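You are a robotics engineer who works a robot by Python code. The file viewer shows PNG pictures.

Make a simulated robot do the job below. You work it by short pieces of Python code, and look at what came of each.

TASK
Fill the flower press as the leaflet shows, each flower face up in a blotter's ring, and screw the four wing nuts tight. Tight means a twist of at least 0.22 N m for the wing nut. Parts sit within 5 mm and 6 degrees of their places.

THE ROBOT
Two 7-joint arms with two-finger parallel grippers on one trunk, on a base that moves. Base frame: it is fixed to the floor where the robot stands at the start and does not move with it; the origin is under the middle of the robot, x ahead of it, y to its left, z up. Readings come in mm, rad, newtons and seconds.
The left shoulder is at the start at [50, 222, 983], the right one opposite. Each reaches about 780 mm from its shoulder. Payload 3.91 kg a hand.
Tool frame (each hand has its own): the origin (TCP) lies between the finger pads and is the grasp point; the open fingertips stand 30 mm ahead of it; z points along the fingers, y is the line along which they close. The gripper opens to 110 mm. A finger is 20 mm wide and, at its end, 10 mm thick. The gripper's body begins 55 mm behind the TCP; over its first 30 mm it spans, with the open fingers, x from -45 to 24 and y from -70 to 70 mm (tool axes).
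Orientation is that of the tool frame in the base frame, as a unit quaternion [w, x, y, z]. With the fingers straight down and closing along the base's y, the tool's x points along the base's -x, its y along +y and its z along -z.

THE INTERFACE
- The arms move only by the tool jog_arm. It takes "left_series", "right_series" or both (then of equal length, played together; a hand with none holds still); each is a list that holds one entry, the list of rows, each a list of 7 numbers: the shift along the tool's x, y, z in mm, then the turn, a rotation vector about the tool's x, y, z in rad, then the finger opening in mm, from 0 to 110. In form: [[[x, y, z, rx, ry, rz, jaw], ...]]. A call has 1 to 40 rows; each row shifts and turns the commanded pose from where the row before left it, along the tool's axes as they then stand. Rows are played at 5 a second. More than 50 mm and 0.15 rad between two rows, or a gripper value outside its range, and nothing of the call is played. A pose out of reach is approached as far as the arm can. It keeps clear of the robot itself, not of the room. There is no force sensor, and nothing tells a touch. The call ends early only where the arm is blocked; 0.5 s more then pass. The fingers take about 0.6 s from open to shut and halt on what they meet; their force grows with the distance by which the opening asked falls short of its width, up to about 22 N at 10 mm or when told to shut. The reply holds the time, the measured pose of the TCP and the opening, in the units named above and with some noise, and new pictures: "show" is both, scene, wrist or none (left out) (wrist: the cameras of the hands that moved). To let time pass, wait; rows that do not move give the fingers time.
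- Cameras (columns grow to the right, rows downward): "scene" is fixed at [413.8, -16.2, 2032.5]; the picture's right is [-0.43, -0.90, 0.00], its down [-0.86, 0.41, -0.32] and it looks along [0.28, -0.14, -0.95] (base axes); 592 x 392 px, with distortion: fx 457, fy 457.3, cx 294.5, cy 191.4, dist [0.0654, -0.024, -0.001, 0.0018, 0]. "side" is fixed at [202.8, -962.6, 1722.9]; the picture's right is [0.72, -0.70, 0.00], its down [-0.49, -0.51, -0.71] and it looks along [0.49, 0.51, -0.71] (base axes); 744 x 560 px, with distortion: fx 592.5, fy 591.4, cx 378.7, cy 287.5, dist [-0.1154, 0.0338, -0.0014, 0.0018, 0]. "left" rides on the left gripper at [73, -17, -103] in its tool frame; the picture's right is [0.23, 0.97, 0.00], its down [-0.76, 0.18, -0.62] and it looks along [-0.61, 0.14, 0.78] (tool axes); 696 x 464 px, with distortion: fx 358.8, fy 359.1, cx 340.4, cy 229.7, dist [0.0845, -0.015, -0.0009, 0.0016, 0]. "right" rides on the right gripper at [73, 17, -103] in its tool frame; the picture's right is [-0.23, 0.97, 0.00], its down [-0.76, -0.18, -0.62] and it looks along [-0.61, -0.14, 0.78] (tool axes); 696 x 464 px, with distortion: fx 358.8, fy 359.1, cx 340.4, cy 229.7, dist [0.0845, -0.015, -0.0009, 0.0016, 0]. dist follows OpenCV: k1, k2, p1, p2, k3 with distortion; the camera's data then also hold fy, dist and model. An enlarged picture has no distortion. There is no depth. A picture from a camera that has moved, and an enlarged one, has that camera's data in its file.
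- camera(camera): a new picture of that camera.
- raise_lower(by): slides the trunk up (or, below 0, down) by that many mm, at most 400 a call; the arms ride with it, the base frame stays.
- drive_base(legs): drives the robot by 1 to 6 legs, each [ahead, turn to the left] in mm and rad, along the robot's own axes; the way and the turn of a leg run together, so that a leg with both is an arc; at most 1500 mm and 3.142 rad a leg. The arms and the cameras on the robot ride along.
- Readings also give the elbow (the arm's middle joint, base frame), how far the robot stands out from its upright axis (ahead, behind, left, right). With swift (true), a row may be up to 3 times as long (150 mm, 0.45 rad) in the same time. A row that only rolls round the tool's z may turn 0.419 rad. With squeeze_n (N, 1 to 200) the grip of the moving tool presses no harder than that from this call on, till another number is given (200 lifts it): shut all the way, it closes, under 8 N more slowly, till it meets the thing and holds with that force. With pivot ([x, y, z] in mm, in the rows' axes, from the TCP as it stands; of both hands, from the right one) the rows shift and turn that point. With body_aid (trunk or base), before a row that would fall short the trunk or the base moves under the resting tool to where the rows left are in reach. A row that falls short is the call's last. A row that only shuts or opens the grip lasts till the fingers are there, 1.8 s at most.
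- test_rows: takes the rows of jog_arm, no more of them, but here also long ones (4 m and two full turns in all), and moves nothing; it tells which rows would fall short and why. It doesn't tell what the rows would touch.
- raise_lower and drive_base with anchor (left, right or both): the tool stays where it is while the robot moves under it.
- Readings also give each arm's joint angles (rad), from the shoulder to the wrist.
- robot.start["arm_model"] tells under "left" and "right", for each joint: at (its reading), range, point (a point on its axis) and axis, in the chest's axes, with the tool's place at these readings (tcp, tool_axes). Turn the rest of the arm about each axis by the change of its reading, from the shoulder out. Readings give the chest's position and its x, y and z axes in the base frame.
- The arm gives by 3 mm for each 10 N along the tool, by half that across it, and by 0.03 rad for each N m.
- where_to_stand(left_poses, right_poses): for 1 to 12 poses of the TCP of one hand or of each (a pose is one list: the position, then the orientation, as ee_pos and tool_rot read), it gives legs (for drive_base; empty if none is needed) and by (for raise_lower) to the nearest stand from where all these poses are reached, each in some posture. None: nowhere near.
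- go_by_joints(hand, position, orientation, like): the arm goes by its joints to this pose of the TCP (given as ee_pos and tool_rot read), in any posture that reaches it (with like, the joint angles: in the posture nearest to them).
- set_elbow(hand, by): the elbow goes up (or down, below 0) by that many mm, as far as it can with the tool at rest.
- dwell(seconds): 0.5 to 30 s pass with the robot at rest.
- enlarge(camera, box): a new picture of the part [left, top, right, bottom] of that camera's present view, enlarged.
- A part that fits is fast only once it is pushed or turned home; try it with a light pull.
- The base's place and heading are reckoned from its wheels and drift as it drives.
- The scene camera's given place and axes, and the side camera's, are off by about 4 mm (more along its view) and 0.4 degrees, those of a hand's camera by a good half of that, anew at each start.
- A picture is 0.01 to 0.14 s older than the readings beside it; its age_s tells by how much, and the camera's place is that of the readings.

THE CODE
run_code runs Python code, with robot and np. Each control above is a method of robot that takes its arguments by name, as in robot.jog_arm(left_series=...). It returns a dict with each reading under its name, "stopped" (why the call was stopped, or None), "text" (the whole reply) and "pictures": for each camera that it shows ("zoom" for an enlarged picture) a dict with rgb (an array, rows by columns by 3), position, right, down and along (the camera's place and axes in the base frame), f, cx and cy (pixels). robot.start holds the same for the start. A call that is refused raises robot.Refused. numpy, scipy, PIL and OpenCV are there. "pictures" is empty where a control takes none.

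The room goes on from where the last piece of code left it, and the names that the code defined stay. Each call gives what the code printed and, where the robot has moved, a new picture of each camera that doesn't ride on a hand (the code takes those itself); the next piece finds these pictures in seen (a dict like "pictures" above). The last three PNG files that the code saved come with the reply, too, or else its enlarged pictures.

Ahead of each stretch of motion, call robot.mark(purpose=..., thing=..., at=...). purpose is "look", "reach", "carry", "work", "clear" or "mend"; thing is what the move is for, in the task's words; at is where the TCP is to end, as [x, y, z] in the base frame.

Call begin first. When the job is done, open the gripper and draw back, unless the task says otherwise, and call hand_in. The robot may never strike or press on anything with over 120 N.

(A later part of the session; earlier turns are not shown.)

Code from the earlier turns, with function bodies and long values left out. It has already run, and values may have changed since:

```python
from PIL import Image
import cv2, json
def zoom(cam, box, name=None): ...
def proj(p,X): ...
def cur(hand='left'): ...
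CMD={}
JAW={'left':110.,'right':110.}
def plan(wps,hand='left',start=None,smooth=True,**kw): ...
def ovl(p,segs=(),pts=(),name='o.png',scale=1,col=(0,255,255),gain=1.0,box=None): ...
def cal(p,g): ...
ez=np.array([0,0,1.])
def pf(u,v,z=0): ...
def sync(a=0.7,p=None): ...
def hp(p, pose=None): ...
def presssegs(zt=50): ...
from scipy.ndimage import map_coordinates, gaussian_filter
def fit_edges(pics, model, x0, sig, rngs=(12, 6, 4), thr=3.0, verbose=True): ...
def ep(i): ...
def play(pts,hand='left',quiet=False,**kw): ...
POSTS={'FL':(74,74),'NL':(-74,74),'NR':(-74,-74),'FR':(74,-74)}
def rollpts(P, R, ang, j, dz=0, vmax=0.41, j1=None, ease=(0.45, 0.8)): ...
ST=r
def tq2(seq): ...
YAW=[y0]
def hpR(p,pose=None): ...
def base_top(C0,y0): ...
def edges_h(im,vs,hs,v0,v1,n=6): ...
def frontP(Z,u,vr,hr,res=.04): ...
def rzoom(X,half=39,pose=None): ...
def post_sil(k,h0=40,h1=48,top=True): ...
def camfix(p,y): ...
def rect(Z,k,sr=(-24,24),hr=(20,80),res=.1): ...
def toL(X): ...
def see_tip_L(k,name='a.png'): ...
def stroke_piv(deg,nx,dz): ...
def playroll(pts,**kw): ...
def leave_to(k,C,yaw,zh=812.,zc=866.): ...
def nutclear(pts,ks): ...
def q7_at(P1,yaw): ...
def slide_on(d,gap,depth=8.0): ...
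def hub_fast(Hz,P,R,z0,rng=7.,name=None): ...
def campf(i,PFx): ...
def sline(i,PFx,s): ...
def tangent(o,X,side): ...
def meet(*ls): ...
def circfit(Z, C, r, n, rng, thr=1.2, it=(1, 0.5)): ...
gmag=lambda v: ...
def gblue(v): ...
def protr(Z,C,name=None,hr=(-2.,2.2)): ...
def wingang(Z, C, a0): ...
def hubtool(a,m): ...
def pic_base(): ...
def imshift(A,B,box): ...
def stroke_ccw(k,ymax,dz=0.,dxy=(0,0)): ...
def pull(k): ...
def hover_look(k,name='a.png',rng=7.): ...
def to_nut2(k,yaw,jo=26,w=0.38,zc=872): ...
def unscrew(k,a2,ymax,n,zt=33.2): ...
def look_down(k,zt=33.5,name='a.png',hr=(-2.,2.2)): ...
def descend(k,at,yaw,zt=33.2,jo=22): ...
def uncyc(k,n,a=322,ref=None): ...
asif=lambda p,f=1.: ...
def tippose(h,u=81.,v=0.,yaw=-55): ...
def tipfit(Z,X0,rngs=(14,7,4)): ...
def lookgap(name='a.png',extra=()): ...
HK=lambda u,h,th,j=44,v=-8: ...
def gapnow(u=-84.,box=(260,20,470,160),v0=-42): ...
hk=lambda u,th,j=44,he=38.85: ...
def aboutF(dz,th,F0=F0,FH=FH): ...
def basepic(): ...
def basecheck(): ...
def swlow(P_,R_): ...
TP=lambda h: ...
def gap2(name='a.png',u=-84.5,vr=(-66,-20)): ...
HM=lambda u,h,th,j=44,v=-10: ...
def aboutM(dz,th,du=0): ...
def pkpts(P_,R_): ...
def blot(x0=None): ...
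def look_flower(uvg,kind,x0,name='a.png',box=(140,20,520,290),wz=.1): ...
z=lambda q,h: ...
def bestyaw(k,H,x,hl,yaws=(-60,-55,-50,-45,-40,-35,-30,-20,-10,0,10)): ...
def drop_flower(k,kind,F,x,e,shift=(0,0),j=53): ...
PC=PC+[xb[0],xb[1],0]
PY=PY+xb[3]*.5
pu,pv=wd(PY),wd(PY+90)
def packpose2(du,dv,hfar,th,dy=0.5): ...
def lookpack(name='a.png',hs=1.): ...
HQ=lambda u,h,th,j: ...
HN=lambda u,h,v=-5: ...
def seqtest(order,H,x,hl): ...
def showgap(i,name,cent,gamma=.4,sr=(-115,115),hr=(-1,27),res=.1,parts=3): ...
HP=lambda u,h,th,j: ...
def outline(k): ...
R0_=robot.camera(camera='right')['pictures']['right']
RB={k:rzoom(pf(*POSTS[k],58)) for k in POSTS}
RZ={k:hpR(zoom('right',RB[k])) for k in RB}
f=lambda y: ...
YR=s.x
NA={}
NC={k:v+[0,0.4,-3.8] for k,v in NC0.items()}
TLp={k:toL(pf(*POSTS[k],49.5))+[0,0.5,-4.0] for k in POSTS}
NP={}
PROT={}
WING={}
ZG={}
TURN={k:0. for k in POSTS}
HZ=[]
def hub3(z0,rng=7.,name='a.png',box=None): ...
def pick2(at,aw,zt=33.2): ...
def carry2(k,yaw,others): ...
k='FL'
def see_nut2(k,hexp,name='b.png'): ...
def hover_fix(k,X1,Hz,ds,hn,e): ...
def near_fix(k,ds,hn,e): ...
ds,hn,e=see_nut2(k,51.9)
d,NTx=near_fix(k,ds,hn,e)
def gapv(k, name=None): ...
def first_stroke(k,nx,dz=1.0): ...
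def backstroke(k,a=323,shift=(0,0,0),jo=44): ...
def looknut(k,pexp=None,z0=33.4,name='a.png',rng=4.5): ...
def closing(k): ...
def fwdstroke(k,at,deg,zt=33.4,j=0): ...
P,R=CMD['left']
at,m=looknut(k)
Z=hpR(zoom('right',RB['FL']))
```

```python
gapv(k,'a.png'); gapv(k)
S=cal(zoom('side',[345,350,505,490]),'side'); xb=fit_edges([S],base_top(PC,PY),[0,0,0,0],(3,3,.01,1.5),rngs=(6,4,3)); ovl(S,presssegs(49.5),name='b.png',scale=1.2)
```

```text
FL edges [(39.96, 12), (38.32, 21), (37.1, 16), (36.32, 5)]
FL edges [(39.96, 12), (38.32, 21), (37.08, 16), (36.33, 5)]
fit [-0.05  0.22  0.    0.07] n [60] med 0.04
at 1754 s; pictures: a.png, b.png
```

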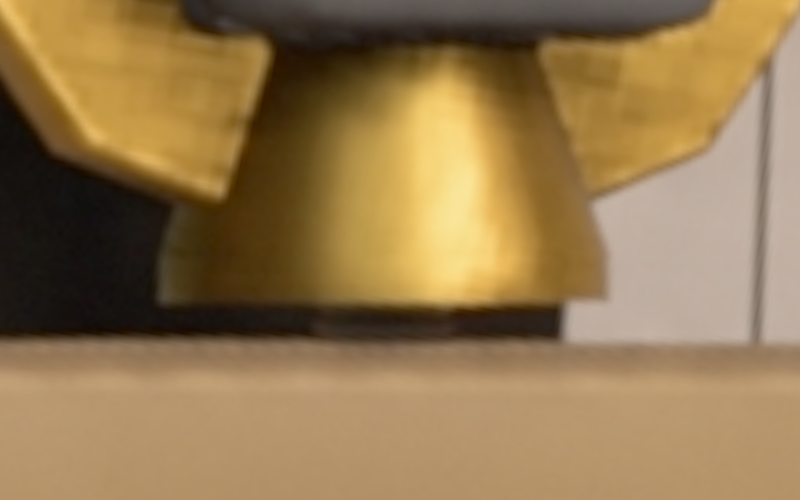

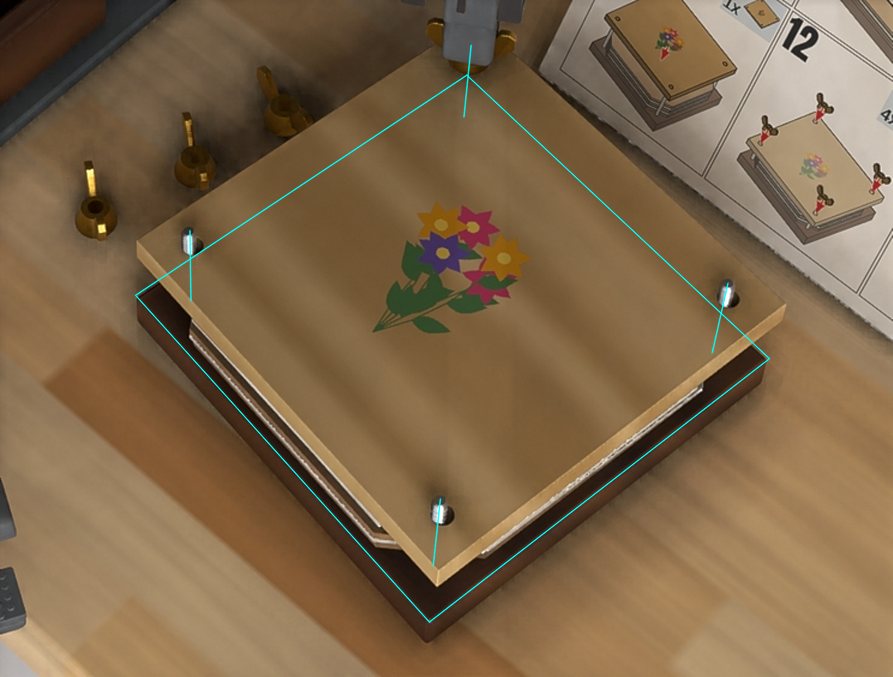

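```python
ims=[]
for kk in('NL','FL','FR','NR'):
    row=[]
    for Z in(camfix(RZ[kk],YR),camfix(hpR(zoom('right',RB[kk])),YR)):
        im,ss,hs=rect(Z,kk,(-12,12),(20,56),res=.05); pr=im[:,np.abs(np.abs(ss)-6)<1.5]; print(kk,edges_h(pr,np.zeros(pr.shape[1])+1,hs,0,2,5)); row.append(im[:,:240] if not row else im[:,240:])
    ims.append(np.hstack(row+[np.zeros((720,6,3))]))
Image.fromarray(np.clip(255*(np.hstack(ims)/255.)**.7,0,255).astype(np.uint8)).resize((1360,504)).save('a.png')
Z=hp(zoom('left',(200,60,500,260))); Image.fromarray(Z['rgb']).save('b.png')
```

```text
NL [(48.8, 25.4), (45.6, 32.1), (43.95, 25.6), (38.75, 29.6), (25.4, 35.0)]
NL [(48.5, 26.0), (45.3, 33.6), (43.65, 26.3), (39.05, 37.3), (25.85, 35.0)]
FL [(55.75, 2.2), (55.25, 2.1), (54.8, 2.2), (38.2, 17.0), (36.5, 3.0)]
FL [(50.95, 9.2), (50.5, 16.8), (39.8, 8.9), (38.5, 17.6), (37.1, 4.0)]
FR [(55.85, 1.6), (51.95, 2.0), (38.2, 10.1), (37.35, 2.1), (36.75, 3.7)]
FR [(55.55, 2.1), (54.85, 1.6), (51.45, 2.0), (38.15, 10.2), (37.0, 3.7)]
NR [(53.9, 12.1), (53.6, 12.5), (25.7, 18.3), (23.65, 16.8), (21.7, 13.0)]
NR [(53.55, 12.3), (53.25, 12.5), (25.85, 16.8), (23.6, 18.2), (21.6, 13.2)]
at 1754 s; pictures: a.png, b.png
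```

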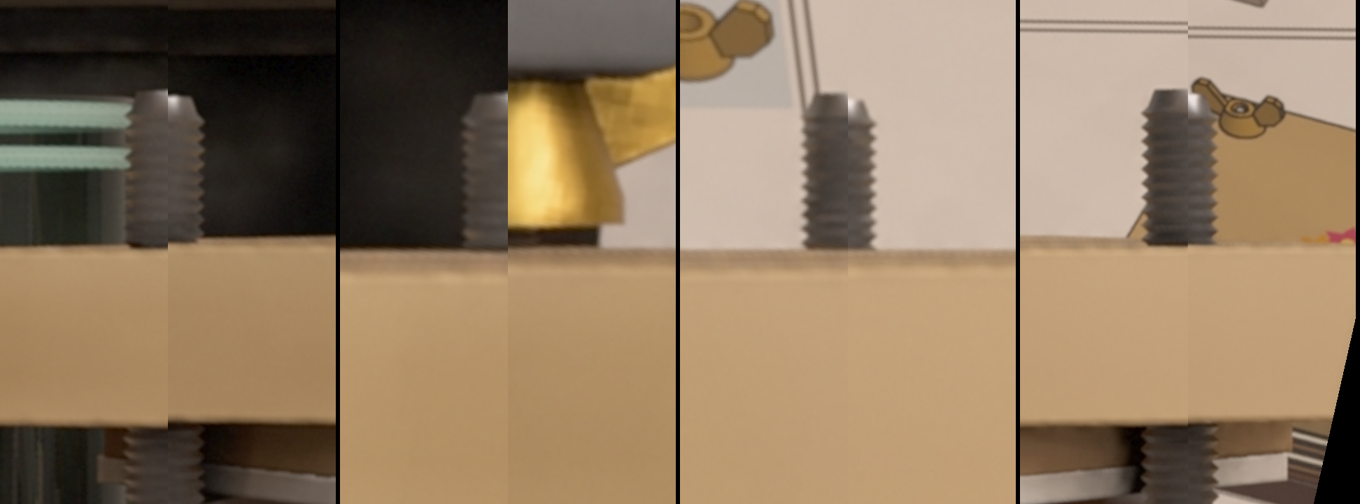

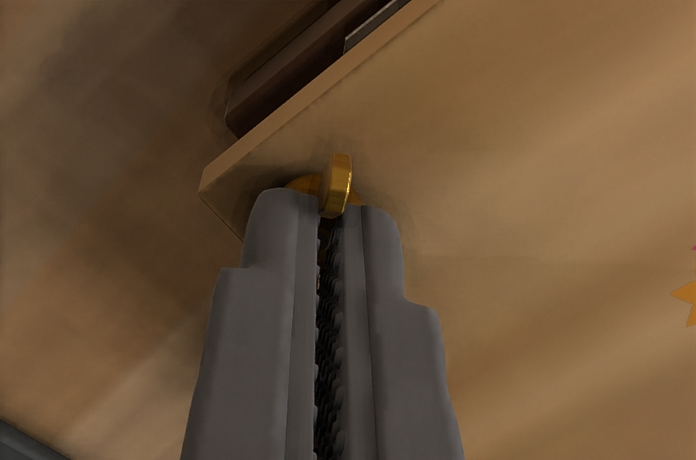

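```python
Zs=[camfix(RZ['FR'],YR),camfix(hpR(zoom('right',RB['FR'])),YR)]; out=[]
for Z in Zs:
    im,vs,hs=frontP(Z,-86,(-62,-30),(5,56),res=.04); print([h for h,g in edges_h(im,vs,hs,-50,-40,14)]); out.append(im)
A_,B_=out; W=A_.shape[1]//2
Image.fromarray(np.clip(255*(np.hstack([A_[:,:W],B_[:,W:],B_[:,:W],A_[:,W:]])/255.)**.55,0,255).astype(np.uint8)).resize((800,900)).save('a.png')
Image.fromarray(np.hstack([Zs[0]['rgb'],Zs[1]['rgb']])).save('b.png')
for z_ in Zs: print(z_['position'],z_['along'],z_['cx'],z_['cy'])
```

```text
[53.8, 53.44, 46.88, 39.28, 26.36, 22.68, 20.48, 19.68, 18.8, 17.52, 17.0, 15.08, 14.8, 11.8]
[53.72, 53.48, 53.12, 39.28, 26.52, 22.68, 20.48, 19.72, 18.84, 17.6, 17.08, 15.08, 14.76, 11.8]
[ 338.57 -568.78  799.33] [0.97 0.2  0.14] 300.6 1276.9
[ 338.57 -568.78  799.33] [0.97 0.2  0.14] 300.6 1276.9
at 1754 s; pictures: a.png, b.png
```

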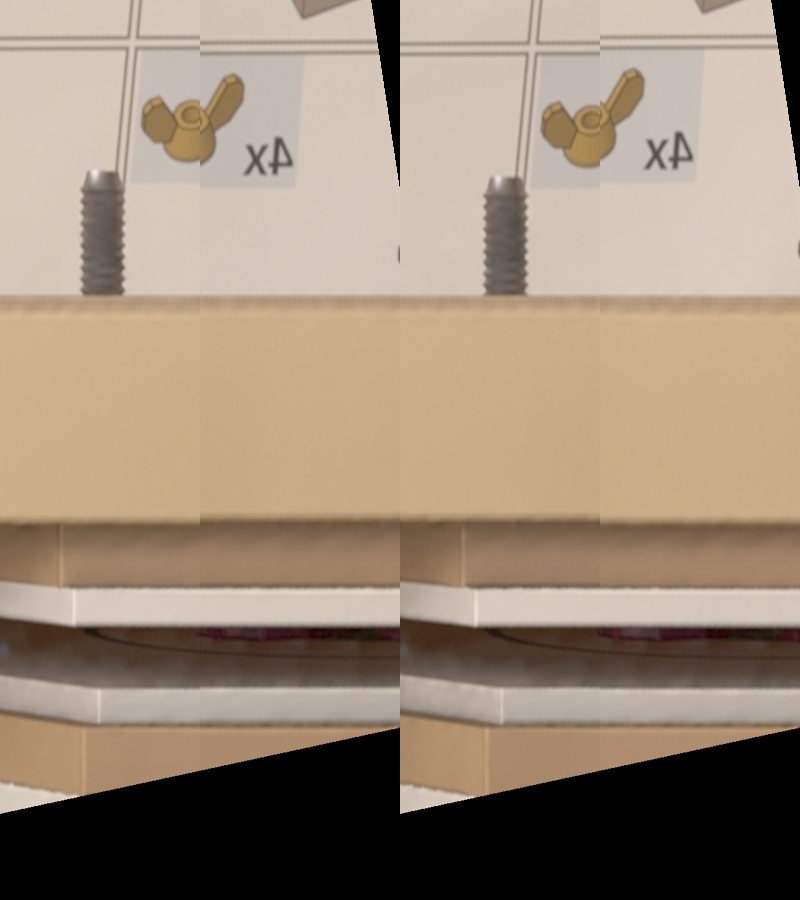

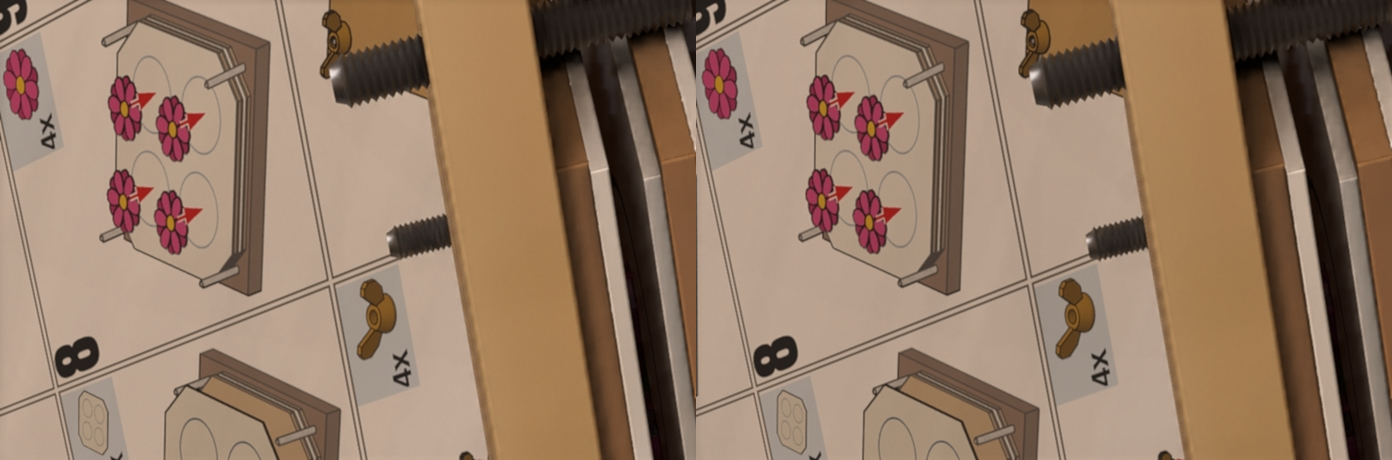

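```python
R1_=robot.camera(camera='right')['pictures']['right']
def prof(Z,vr,u=-86,hr=(-22,42)):
    vs=np.arange(*vr,.4); hs=np.arange(hr[1],hr[0],-.05); V,H=np.meshgrid(vs,hs); X=(PC+u*pu+V[...,None]*pv+H[...,None]*ez).reshape(-1,3)
    uv=proj(Z,X).reshape(*V.shape,2); im=np.stack([map_coordinates(Z['rgb'][...,c].astype(float),[uv[...,1],uv[...,0]],order=1) for c in range(3)],-1); return hs,im
import matplotlib; matplotlib.use('Agg'); import matplotlib.pyplot as plt
fig,ax=plt.subplots(2,1,figsize=(14,8))
for a_,vr in zip(ax,((-52,-25),(-25,2))):
    for Z,c in((R0_,'b'),(R1_,'r')):
        hs,im=prof(camfix(hpR(Z),YR),vr); pr=np.log(im.mean(1)[:,2]+5); a_.plot(hs,pr-pr.mean(),c)
    a_.grid(); a_.set_xticks(range(-22,43,2))
plt.tight_layout(); plt.savefig('a.png',dpi=90)
Z=camfix(hpR(zoom('right',(345,20,480,110))),YR); im,vs,hs=frontP(Z,-86,(-55,-5),(-22,30),res=.05); print(edges_h(im,vs,hs,-40,-25,16)); Image.fromarray(np.clip(255*(im/255.)**.55,0,255).astype(np.uint8)[:,::-1]).resize((700,728)).save('b.png')
```

```text
Traceback (most recent call last):
  File "code529", line 5, in <module>
    import matplotlib; matplotlib.use('Agg'); import matplotlib.pyplot as plt
    ^^^^^^^^^^^^^^^^^
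ModuleNotFoundError: No module named 'matplotlib'
at 1754 s; pictures: none, as the robot has not moved
```

```python
cv=np.full((760,1300,3),255,np.uint8)
for q,vr in enumerate(((-52,-25),(-25,2))):
    for h in range(-22,43,2): x=int((h+22)*20)+10; cv2.line(cv,(x,q*380),(x,q*380+350),(220,220,220),1); cv2.putText(cv,str(h),(x-8,q*380+368),0,.4,(0,0,0),1)
    for Z,c in((R0_,(0,0,255)),(R1_,(255,0,0))):
        hs,im=prof(camfix(hpR(Z),YR),vr); pr=np.log(im.mean(1)[:,2]+5); pr-=pr.mean()
        cv2.polylines(cv,[np.stack([(hs+22)*20+10,q*380+190-pr*130],1).astype(np.int32)],False,c,1,cv2.LINE_AA)
Image.fromarray(cv).save('a.png')
Z=camfix(hpR(zoom('right',(345,20,480,110))),YR); im,vs,hs=frontP(Z,-86,(-55,-5),(-22,30),res=.05); print(edges_h(im,vs,hs,-40,-25,16)); Image.fromarray(np.clip(255*(im/255.)**.55,0,255).astype(np.uint8)[:,::-1]).resize((700,728)).save('b.png')
```

```text
[(26.6, 18.9), (22.7, 33.5), (20.45, 68.9), (19.75, 13.1), (18.65, 10.7), (17.1, 33.5), (15.15, 17.3), (14.8, 15.7), (10.8, 26.6), (8.6, 48.6), (7.95, 12.4), (5.5, 36.7), (3.5, 21.4), (-0.6, 17.8), (-18.1, 9.3), (-19.4, 12.1)]
at 1754 s; pictures: a.png, b.png
```

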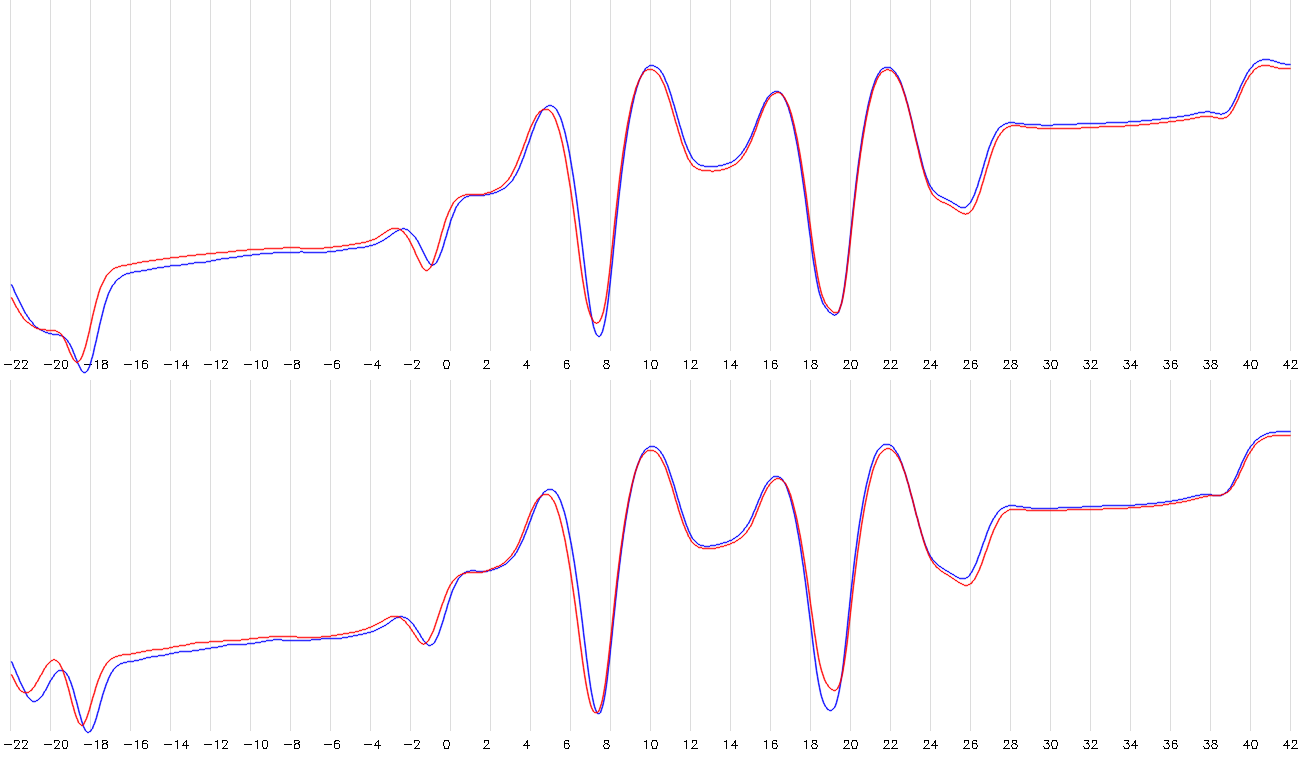

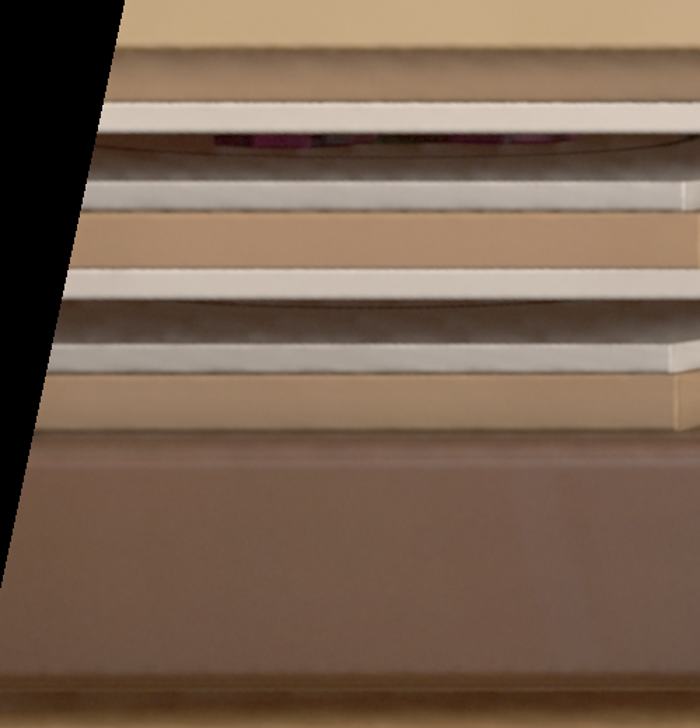

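```python
backstroke(k); at,m=looknut(k,-1.3); PROT[k]=m['h']; g0=gapv(k)
res=fwdstroke(k,at,323); g1=gapv(k,'b.png'); assert ST['left_opening']<4.5
```

```text
1758.2 FL hub [ 0.3 -0.3 32.3] 1.77 tip out -1.3 0.015 [6.3, 2.06] [0.011, 0.014] wings -57.7 exp -57.1 q7 2.82
FL edges [(40.18, 12), (38.59, 19), (37.34, 16), (36.56, 4)]
   1762.4 FL turned 36 + 323 tip out -0.3 opening 2.8 dP [-1.3 -1.  -1. ] q7 -2.801
FL edges [(38.85, 14), (38.23, 23), (36.94, 16), (36.18, 5)]
at 1762 s; pictures: scene, side, a.png, b.png
```

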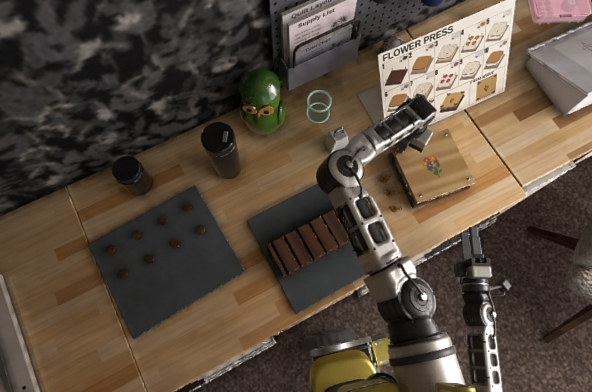

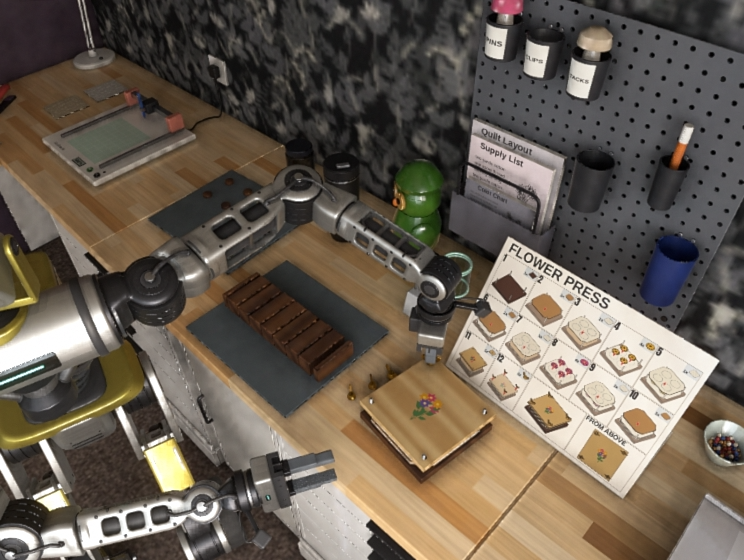

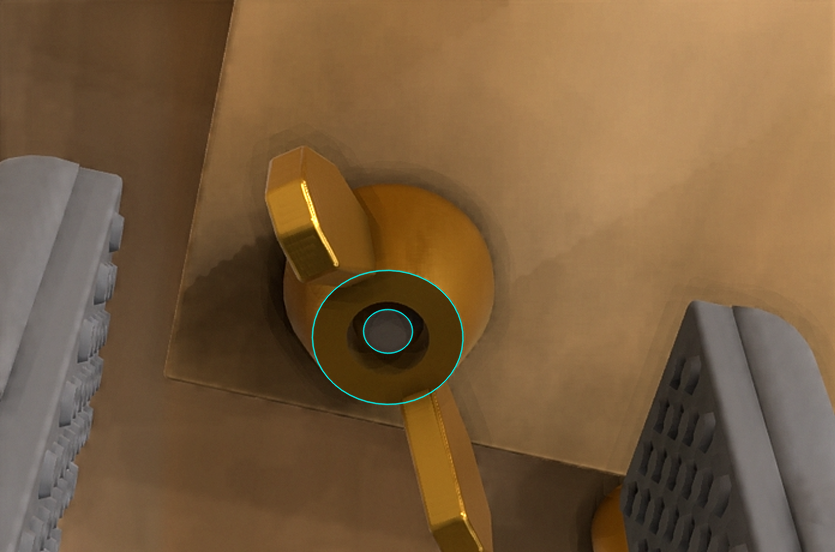

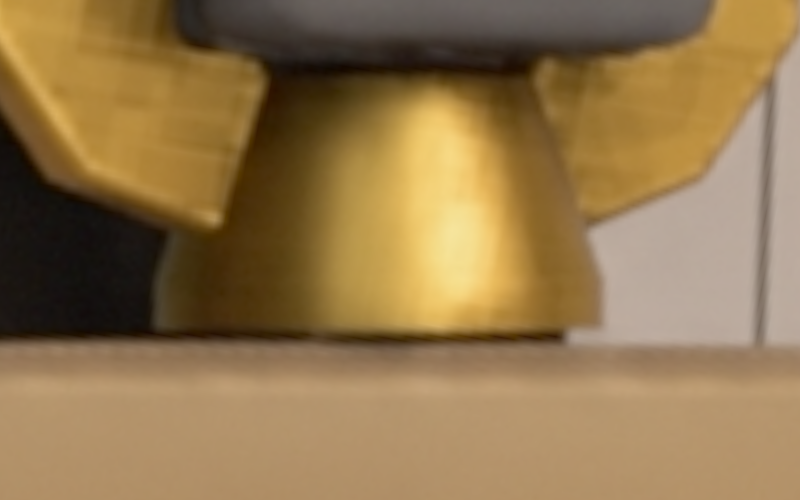

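```python
backstroke(k,144); at,m=looknut(k,-0.3); PROT[k]=m['h']; g0=gapv(k)
res=fwdstroke(k,at,144); g1=gapv(k,'b.png'); assert ST['left_opening']<4.5
NC={kk:v+[-.2,.4,-1.4] for kk,v in NC.items()}
def to_park(k,kn,done):
    pts=leave_to(k,NC[kn],float(NA[kn])); s=tq2(pts); cl=nutclear(pts[4:],done); print(len(pts),s,cl); assert 'every' in s and cl>4
    robot.mark(purpose='mend',thing='wing nut',at=[float(v) for v in NC[kn]+[0,0,33]])
    play(pts,swift=True); YAW[0]=float(NA[kn]); sync(.6)
    at,Z,q1,e1=hub3(CMD['left'][0][2]-NC[kn][2],name='c.png'); P,R=CMD['left']; aw=wingang(Z,P+R@at,YAW[0]); print('wings',round(aw,1)); assert e1<.05
    return at,aw
at,aw=to_park(k,'NL',['FL']); g2=gapv('FL')
```

```text
1764.8 FL hub [ 0.3 -1.2 33.2] 2.08 tip out -0.2 -0.019 [6.26, 2.08] [0.013, 0.011] wings -58.0 exp -57.1 q7 -0.293
FL edges [(39.32, 7), (38.69, 16), (37.44, 16), (36.68, 5)]
   1767.3 FL turned 35 + 144 tip out 0.3 opening 2.9 dP [-0.5 -1.6 -1.2] q7 -2.803
FL edges [(42.89, 4), (38.65, 15), (37.56, 16), (36.77, 5)]
19 every row is in reach 9.3
t=1771.8 P [ 689.7 -444.9  809.4] dP [-0.59 -1.13 -2.6 ] dR [ 0.16 -0.04  0.13] jaw 16.8 q [ 0.84  2.12 -1.45  1.98  1.73 -0.95  2.67] elb [ 681. -205. 1164.] chest z 1069.7
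sync [-0.61 -1.45 -2.43] [ 0.13 -0.02  0.14]
hub in tool [-0.56  0.55 63.06] q 1.68 1.0 rim 6.24 0.013 at [ 689.7 -443.8  747.5]
wings 240.7
FL edges [(42.99, 4), (38.89, 18), (37.73, 15), (36.98, 6)]
at 1772 s; pictures: scene, side, a.png, b.png, c.png
```

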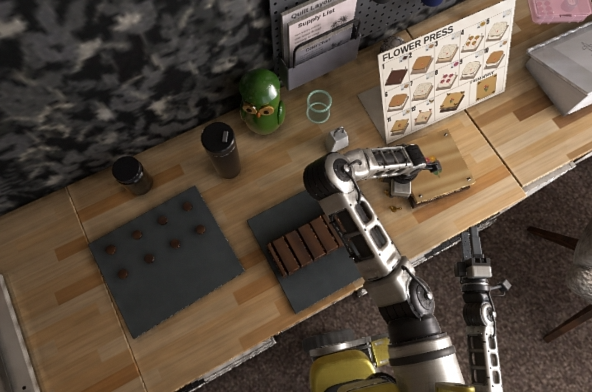

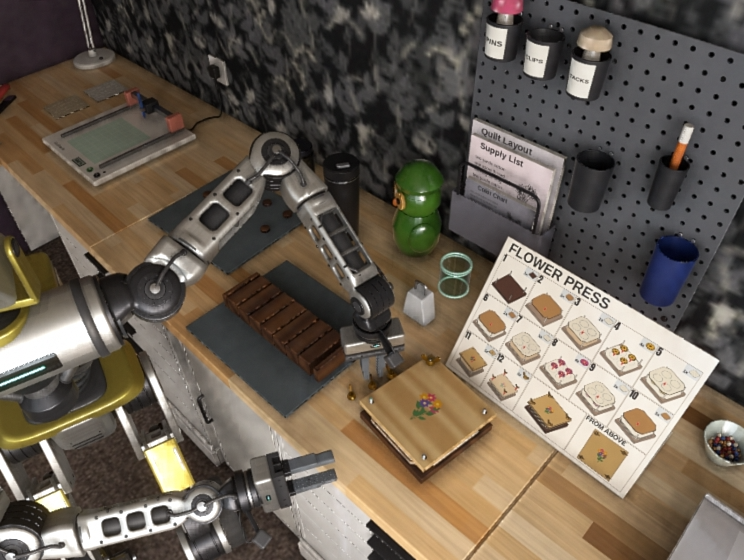

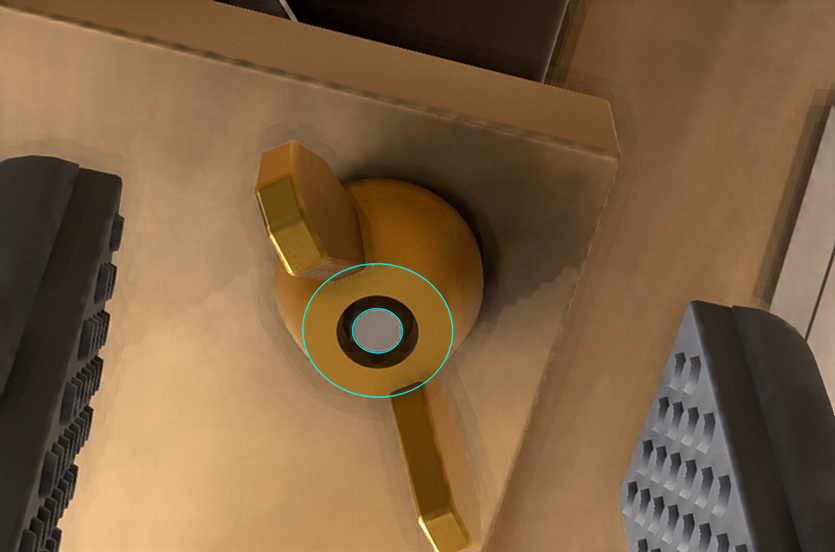

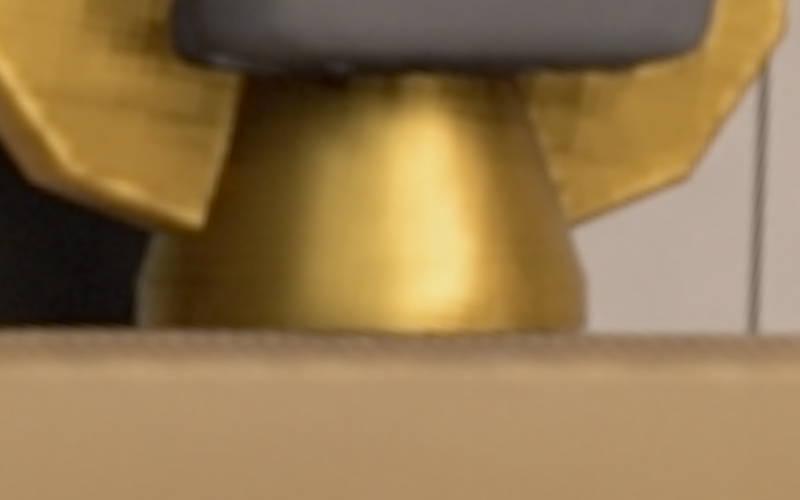

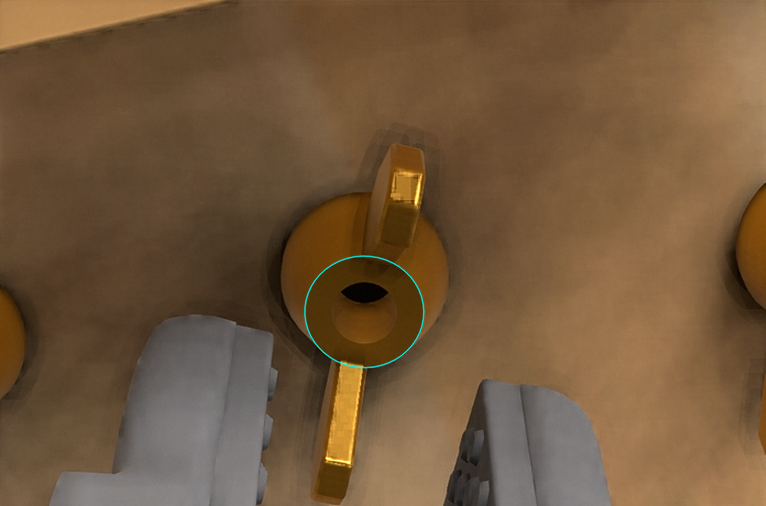

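```python
def lidlevel():
    # the lid's underside at its near edge against the base's top edge and the near posts, left and right
    out={}
    for kk in('NL','NR'):
        Z=camfix(hpR(zoom('right',RB[kk])),YR); im,ss,hs=rect(Z,kk,(-12,12),(22,30),res=.04); pr=gaussian_filter(((im[:,np.abs(ss)<2]/255.)**2.2).mean((1,2)),2); g=-np.gradient(pr); i=int(g[5:-5].argmax())+5
        x=fit_edges([Z],post_sil(kk),[0,0,0],(2,2,.3),rngs=(10,6,4),thr=1.5,verbose=False); out[kk]=(round(float(hs[i]-x[1]),2),x[:2].round(2).tolist())
    return out
print(lidlevel())
NT=pick2(at,aw)
k='NR'
for kk in('FR','NR','NL'): TLp[kk]=toL(pf(*POSTS[kk],49.5))+[-.3,.3,-5.0]
q=q7_at(TLp[k]+ez*40,250); yaw=float(250+np.degrees(2.72-q[6])); print(q.round(2),yaw)
carry2(k,yaw,['FL'])
X1,Hz=see_tip_L(k); ds,hn,e=see_nut2(k,71.5)
```

```text
{'NL': (26.49, [0.98, 0.07]), 'NR': (26.45, [0.9, 0.19])}
hub in tool [ 0.25 -0.66 32.52] q 1.76 1.0 rim 6.28 0.011 at [ 690.1 -444.3  748.2]
opening 2.7 nut in tool about [ 0.2 -0.7 32.5]
[ 0.8   1.42 -0.81  1.51  1.47 -1.56  3.  ] 233.84430905069618
11 every row is in reach clear of other nuts 72.4 of the lid 23.1
t=1776.3 P [ 620.7 -646.3  868.8] dP [-0.9   0.35 -2.07] dR [ 0.1 -0.2 -0.2] jaw 2.7 q [ 0.82  1.43 -0.75  1.52  1.47 -1.64  2.77] elb [ 675. -363. 1041.] chest z 1069.9
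sync [-1.14  0.15 -1.96] [ 0.11 -0.13 -0.12]
tip [ 621.87 -646.35  804.27] in tool [-0.58 -0.53 65.62]
NR post [ 0.36  0.09 -0.  ] nut width 18.0 off post sideways 2.24 base above tip 20.12
at 1776 s; pictures: scene, side, c.png, a.png, b.png
```

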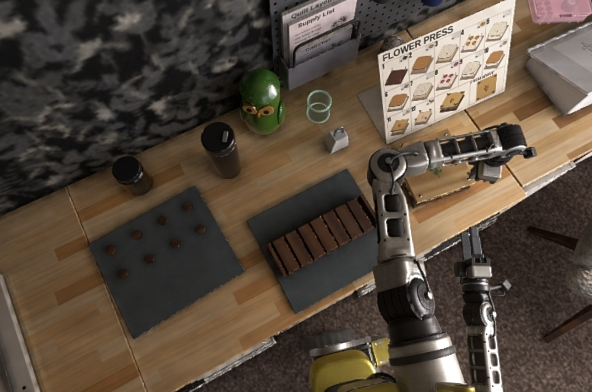

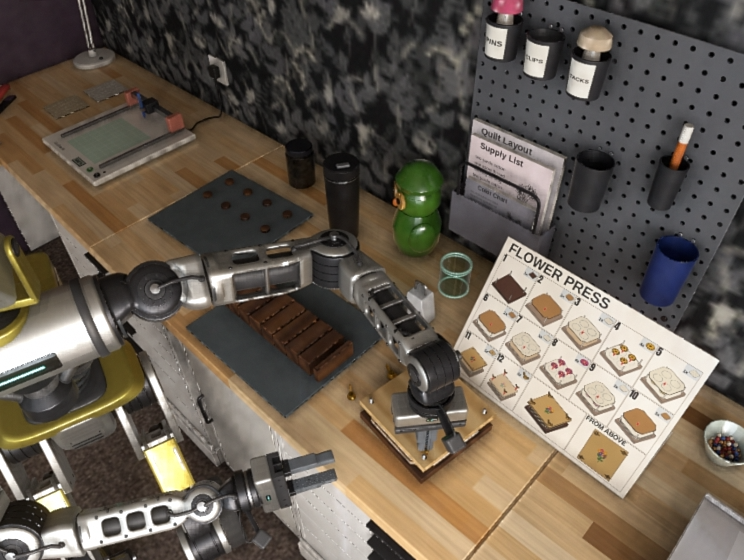

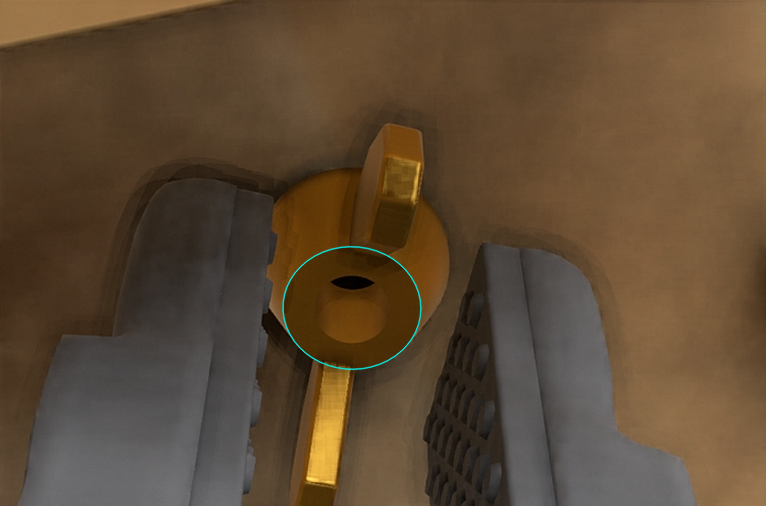

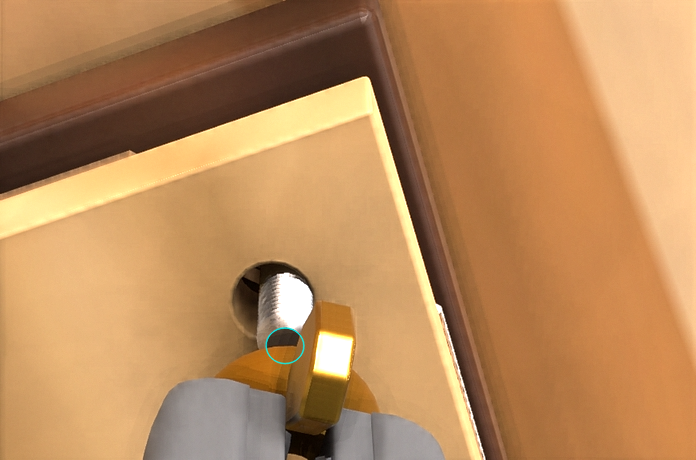

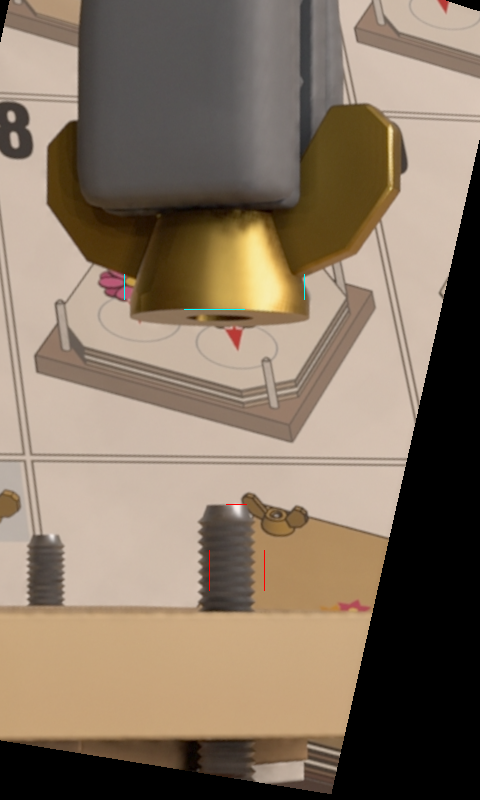

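```python
SP0={'NR':1.2,'NL':1.0,'FR':1.2,'FL':1.0}
def see_nut2(k,hexp,name='b.png'):
    Z=camfix(hpR(zoom('right',rzoom(pf(*POSTS[k],(hexp+52)/2+3)))),YR); im,ss,hs=rect(Z,k,(-24,24),(20,100))
    xp=fit_edges([Z],post_sil(k,40,min(47.5,hexp-2.5),top=hexp>51),[SP0[k],0,0],(2,2,.1),rngs=(6,4),thr=1.5,verbose=False)
    g=gaussian_filter(im,(1,1,0)); br=(g[...,2]/(g[...,0]+2)<.47)&(g[...,0]>25)
    band=br[:,(np.abs(ss-xp[0])<7)&(np.abs(ss-xp[0])>4.4)].mean(1); rows=np.where((band>.7)&(hs>max(39.8,hexp-5))&(hs<hexp+5))[0]; hb=hs[rows.max()]
    def m(x,p):
        B=pf(*POSTS[k],0); d=(B-p['position'])*[1,1,0]; d/=np.linalg.norm(d); e=np.cross(ez,d); B=B+e*x[0]+ez*hb
        t=np.linspace(.2,2.4,8); return np.array([B+s*e*(8.85-.03*h*h)+ez*h for s in(-1,1) for h in t]),np.array([ez]*16)
    idx=np.where(br[np.argmin(abs(hs-hb-1.2))]&(np.abs(ss-xp[0])<12))[0]; s0=(ss[idx.min()]+ss[idx.max()])/2
    sn=fit_edges([Z],m,[s0],(2,),rngs=(6,4),thr=1.5,verbose=False)[0]
    o=np.ascontiguousarray(np.clip(255*(im/255.)**.7,0,255).astype(np.uint8)); col=lambda s:int(round((24-s)*10)); row=lambda h:int(round((100-h)*10))
    for s_ in(-8.85,8.85): cv2.line(o,(col(sn+s_),row(hb)),(col(sn+s_),row(hb+2)),(0,255,255),1)
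    for s_ in(-2.75,2.75): cv2.line(o,(col(xp[0]+s_),row(41)),(col(xp[0]+s_),row(45)),(255,0,0),1)
    cv2.line(o,(col(xp[0]+1),row(49.5+xp[1])),(col(xp[0]-1),row(49.5+xp[1])),(255,0,0),1)
    B=pf(*POSTS[k],0); d=(B-Z['position'])*[1,1,0]; L=np.linalg.norm(d); d/=L; e=np.cross(ez,d); hb-=9*max(0,hb-41)/L*.5
    cv2.line(o,(col(sn+3),row(hb)),(col(sn-3),row(hb)),(0,255,255),1)
    if name: Image.fromarray(o).save(name)
    print(k,'post',xp.round(2),'off post sideways',round(sn-xp[0],2),'base above tip',round(hb-49.5-xp[1],2)); SP0[k]=xp[0]
    return sn-xp[0],hb-xp[1],e
ds,hn=0.75,68.3
d,NTx=hover_fix(k,X1,Hz,ds,hn,e); assert np.linalg.norm(d)<3.5
P,R=CMD['left']; gap=hn-49.5
play(plan([(P+d*.9-ez*gap*.45,R,0),(P+d-ez*(gap-2.4),R,0)],v=9,acc=4))
ds,hn,e=see_nut2(k,51.9); d,NTx=near_fix(k,ds,hn,e)
```

```text
tip in tool [ 1.13 -0.87 61.72] move [ 0.32 -0.87  0.  ] nut x in tool 0.61 edge offset [-0.25 -0.63  0.  ]
t=1777.4 P [ 620.  -647.4  854.6] dP [-1.35  0.05  1.11] dR [ 0.05 -0.14 -0.14] jaw 2.7 q [ 0.79  1.42 -0.77  1.52  1.46 -1.6   2.77] elb [ 677. -363. 1038.] chest z 1069.9
NR post [ 1.19 -0.02 -0.14] off post sideways -0.19 base above tip 3.92
tip in tool [ 0.3  -0.44 46.84] move [0.47 0.07 0.  ] nut x in tool 0.63
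at 1777 s; pictures: scene, side, b.png, a.png
```

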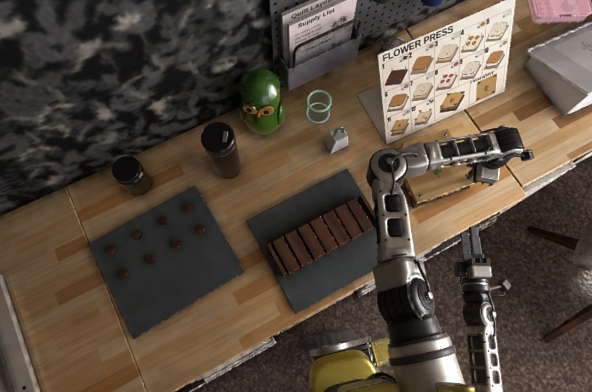

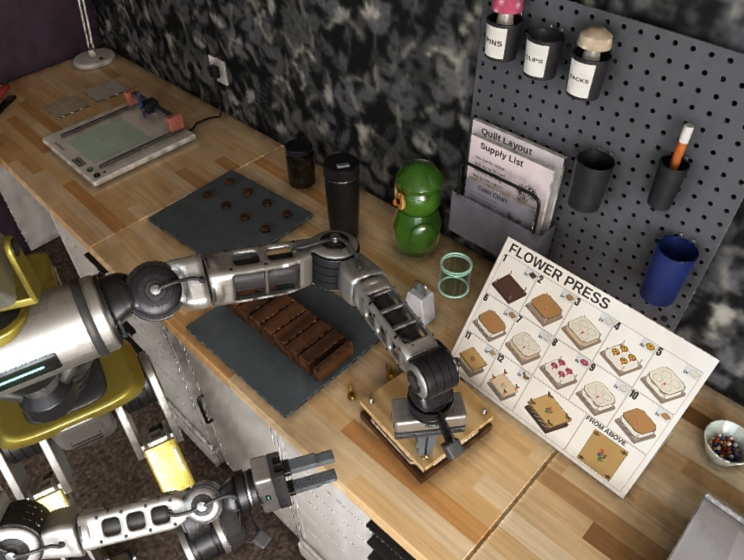

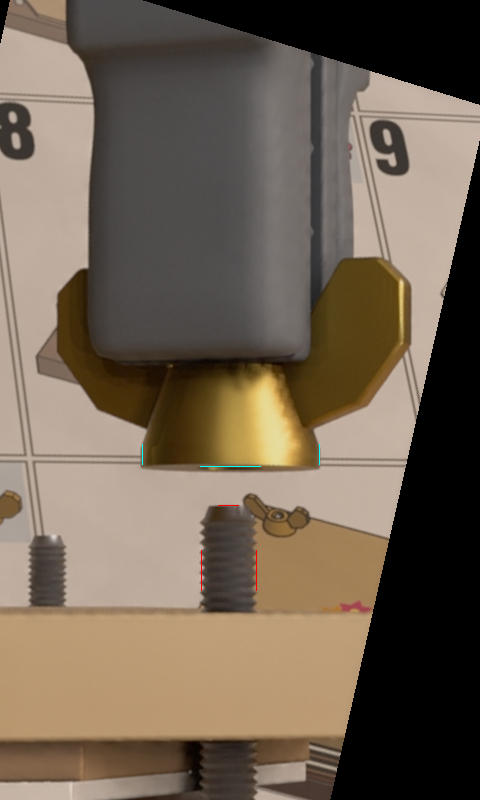

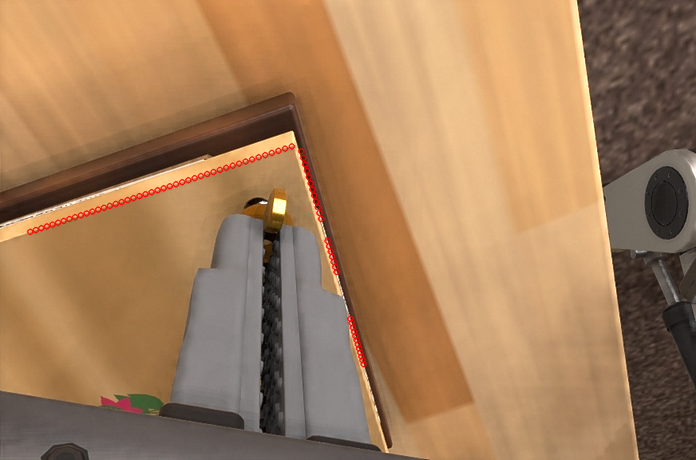

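```python
slide_on(d*.8,hn-49.5,7.5); g=gapv(k,'c.png'); assert any(41.3<a<43.6 and b>8 for a,b in g)
first_stroke(k,0.4); gapv(k,'b.png'); basecheck()
PROT[k]=-2.5; P,R=CMD['left']
backstroke(k,shift=(NP[k]-P)*[1,1,0]+ez*1.0); at,m=looknut(k); gapv(k)
```

```text
t=1778.9 P [ 621.  -645.2  843.6] dP [-0.73  2.19  1.53] dR [ 0.05 -0.14 -0.14] jaw 2.7 q [ 0.77  1.42 -0.78  1.51  1.46 -1.56  2.77] elb [ 676. -363. 1038.] chest z 1070.0
NR edges [(46.32, 8), (42.44, 53), (39.06, 31), (38.34, 38)]
t=1782.5 P [ 620.7 -646.5  841.5] dP [-0.75  0.88  0.43] dR [ 0.02  0.15 -0.26] jaw 2.7 q [ 0.81  1.43 -0.82  1.51  1.47 -1.56 -2.82] elb [ 677. -366. 1037.] chest z 1068.9
turned 320.2834074781302
NR edges [(42.32, 7), (41.47, 54), (38.97, 29), (38.23, 38)]
base shift px (np.int64(-6), np.int64(-6), 0.97)
1786.5 NR hub [-0.4  0.1 33. ] 1.52 tip out -2.392 0.026 [6.27, 2.03] [0.012, 0.015] wings -87.3 exp -86.4 q7 2.819
NR edges [(46.04, 7), (41.69, 55), (39.16, 32), (38.47, 36)]
at 1786 s; pictures: scene, side, c.png, b.png, a.png
```

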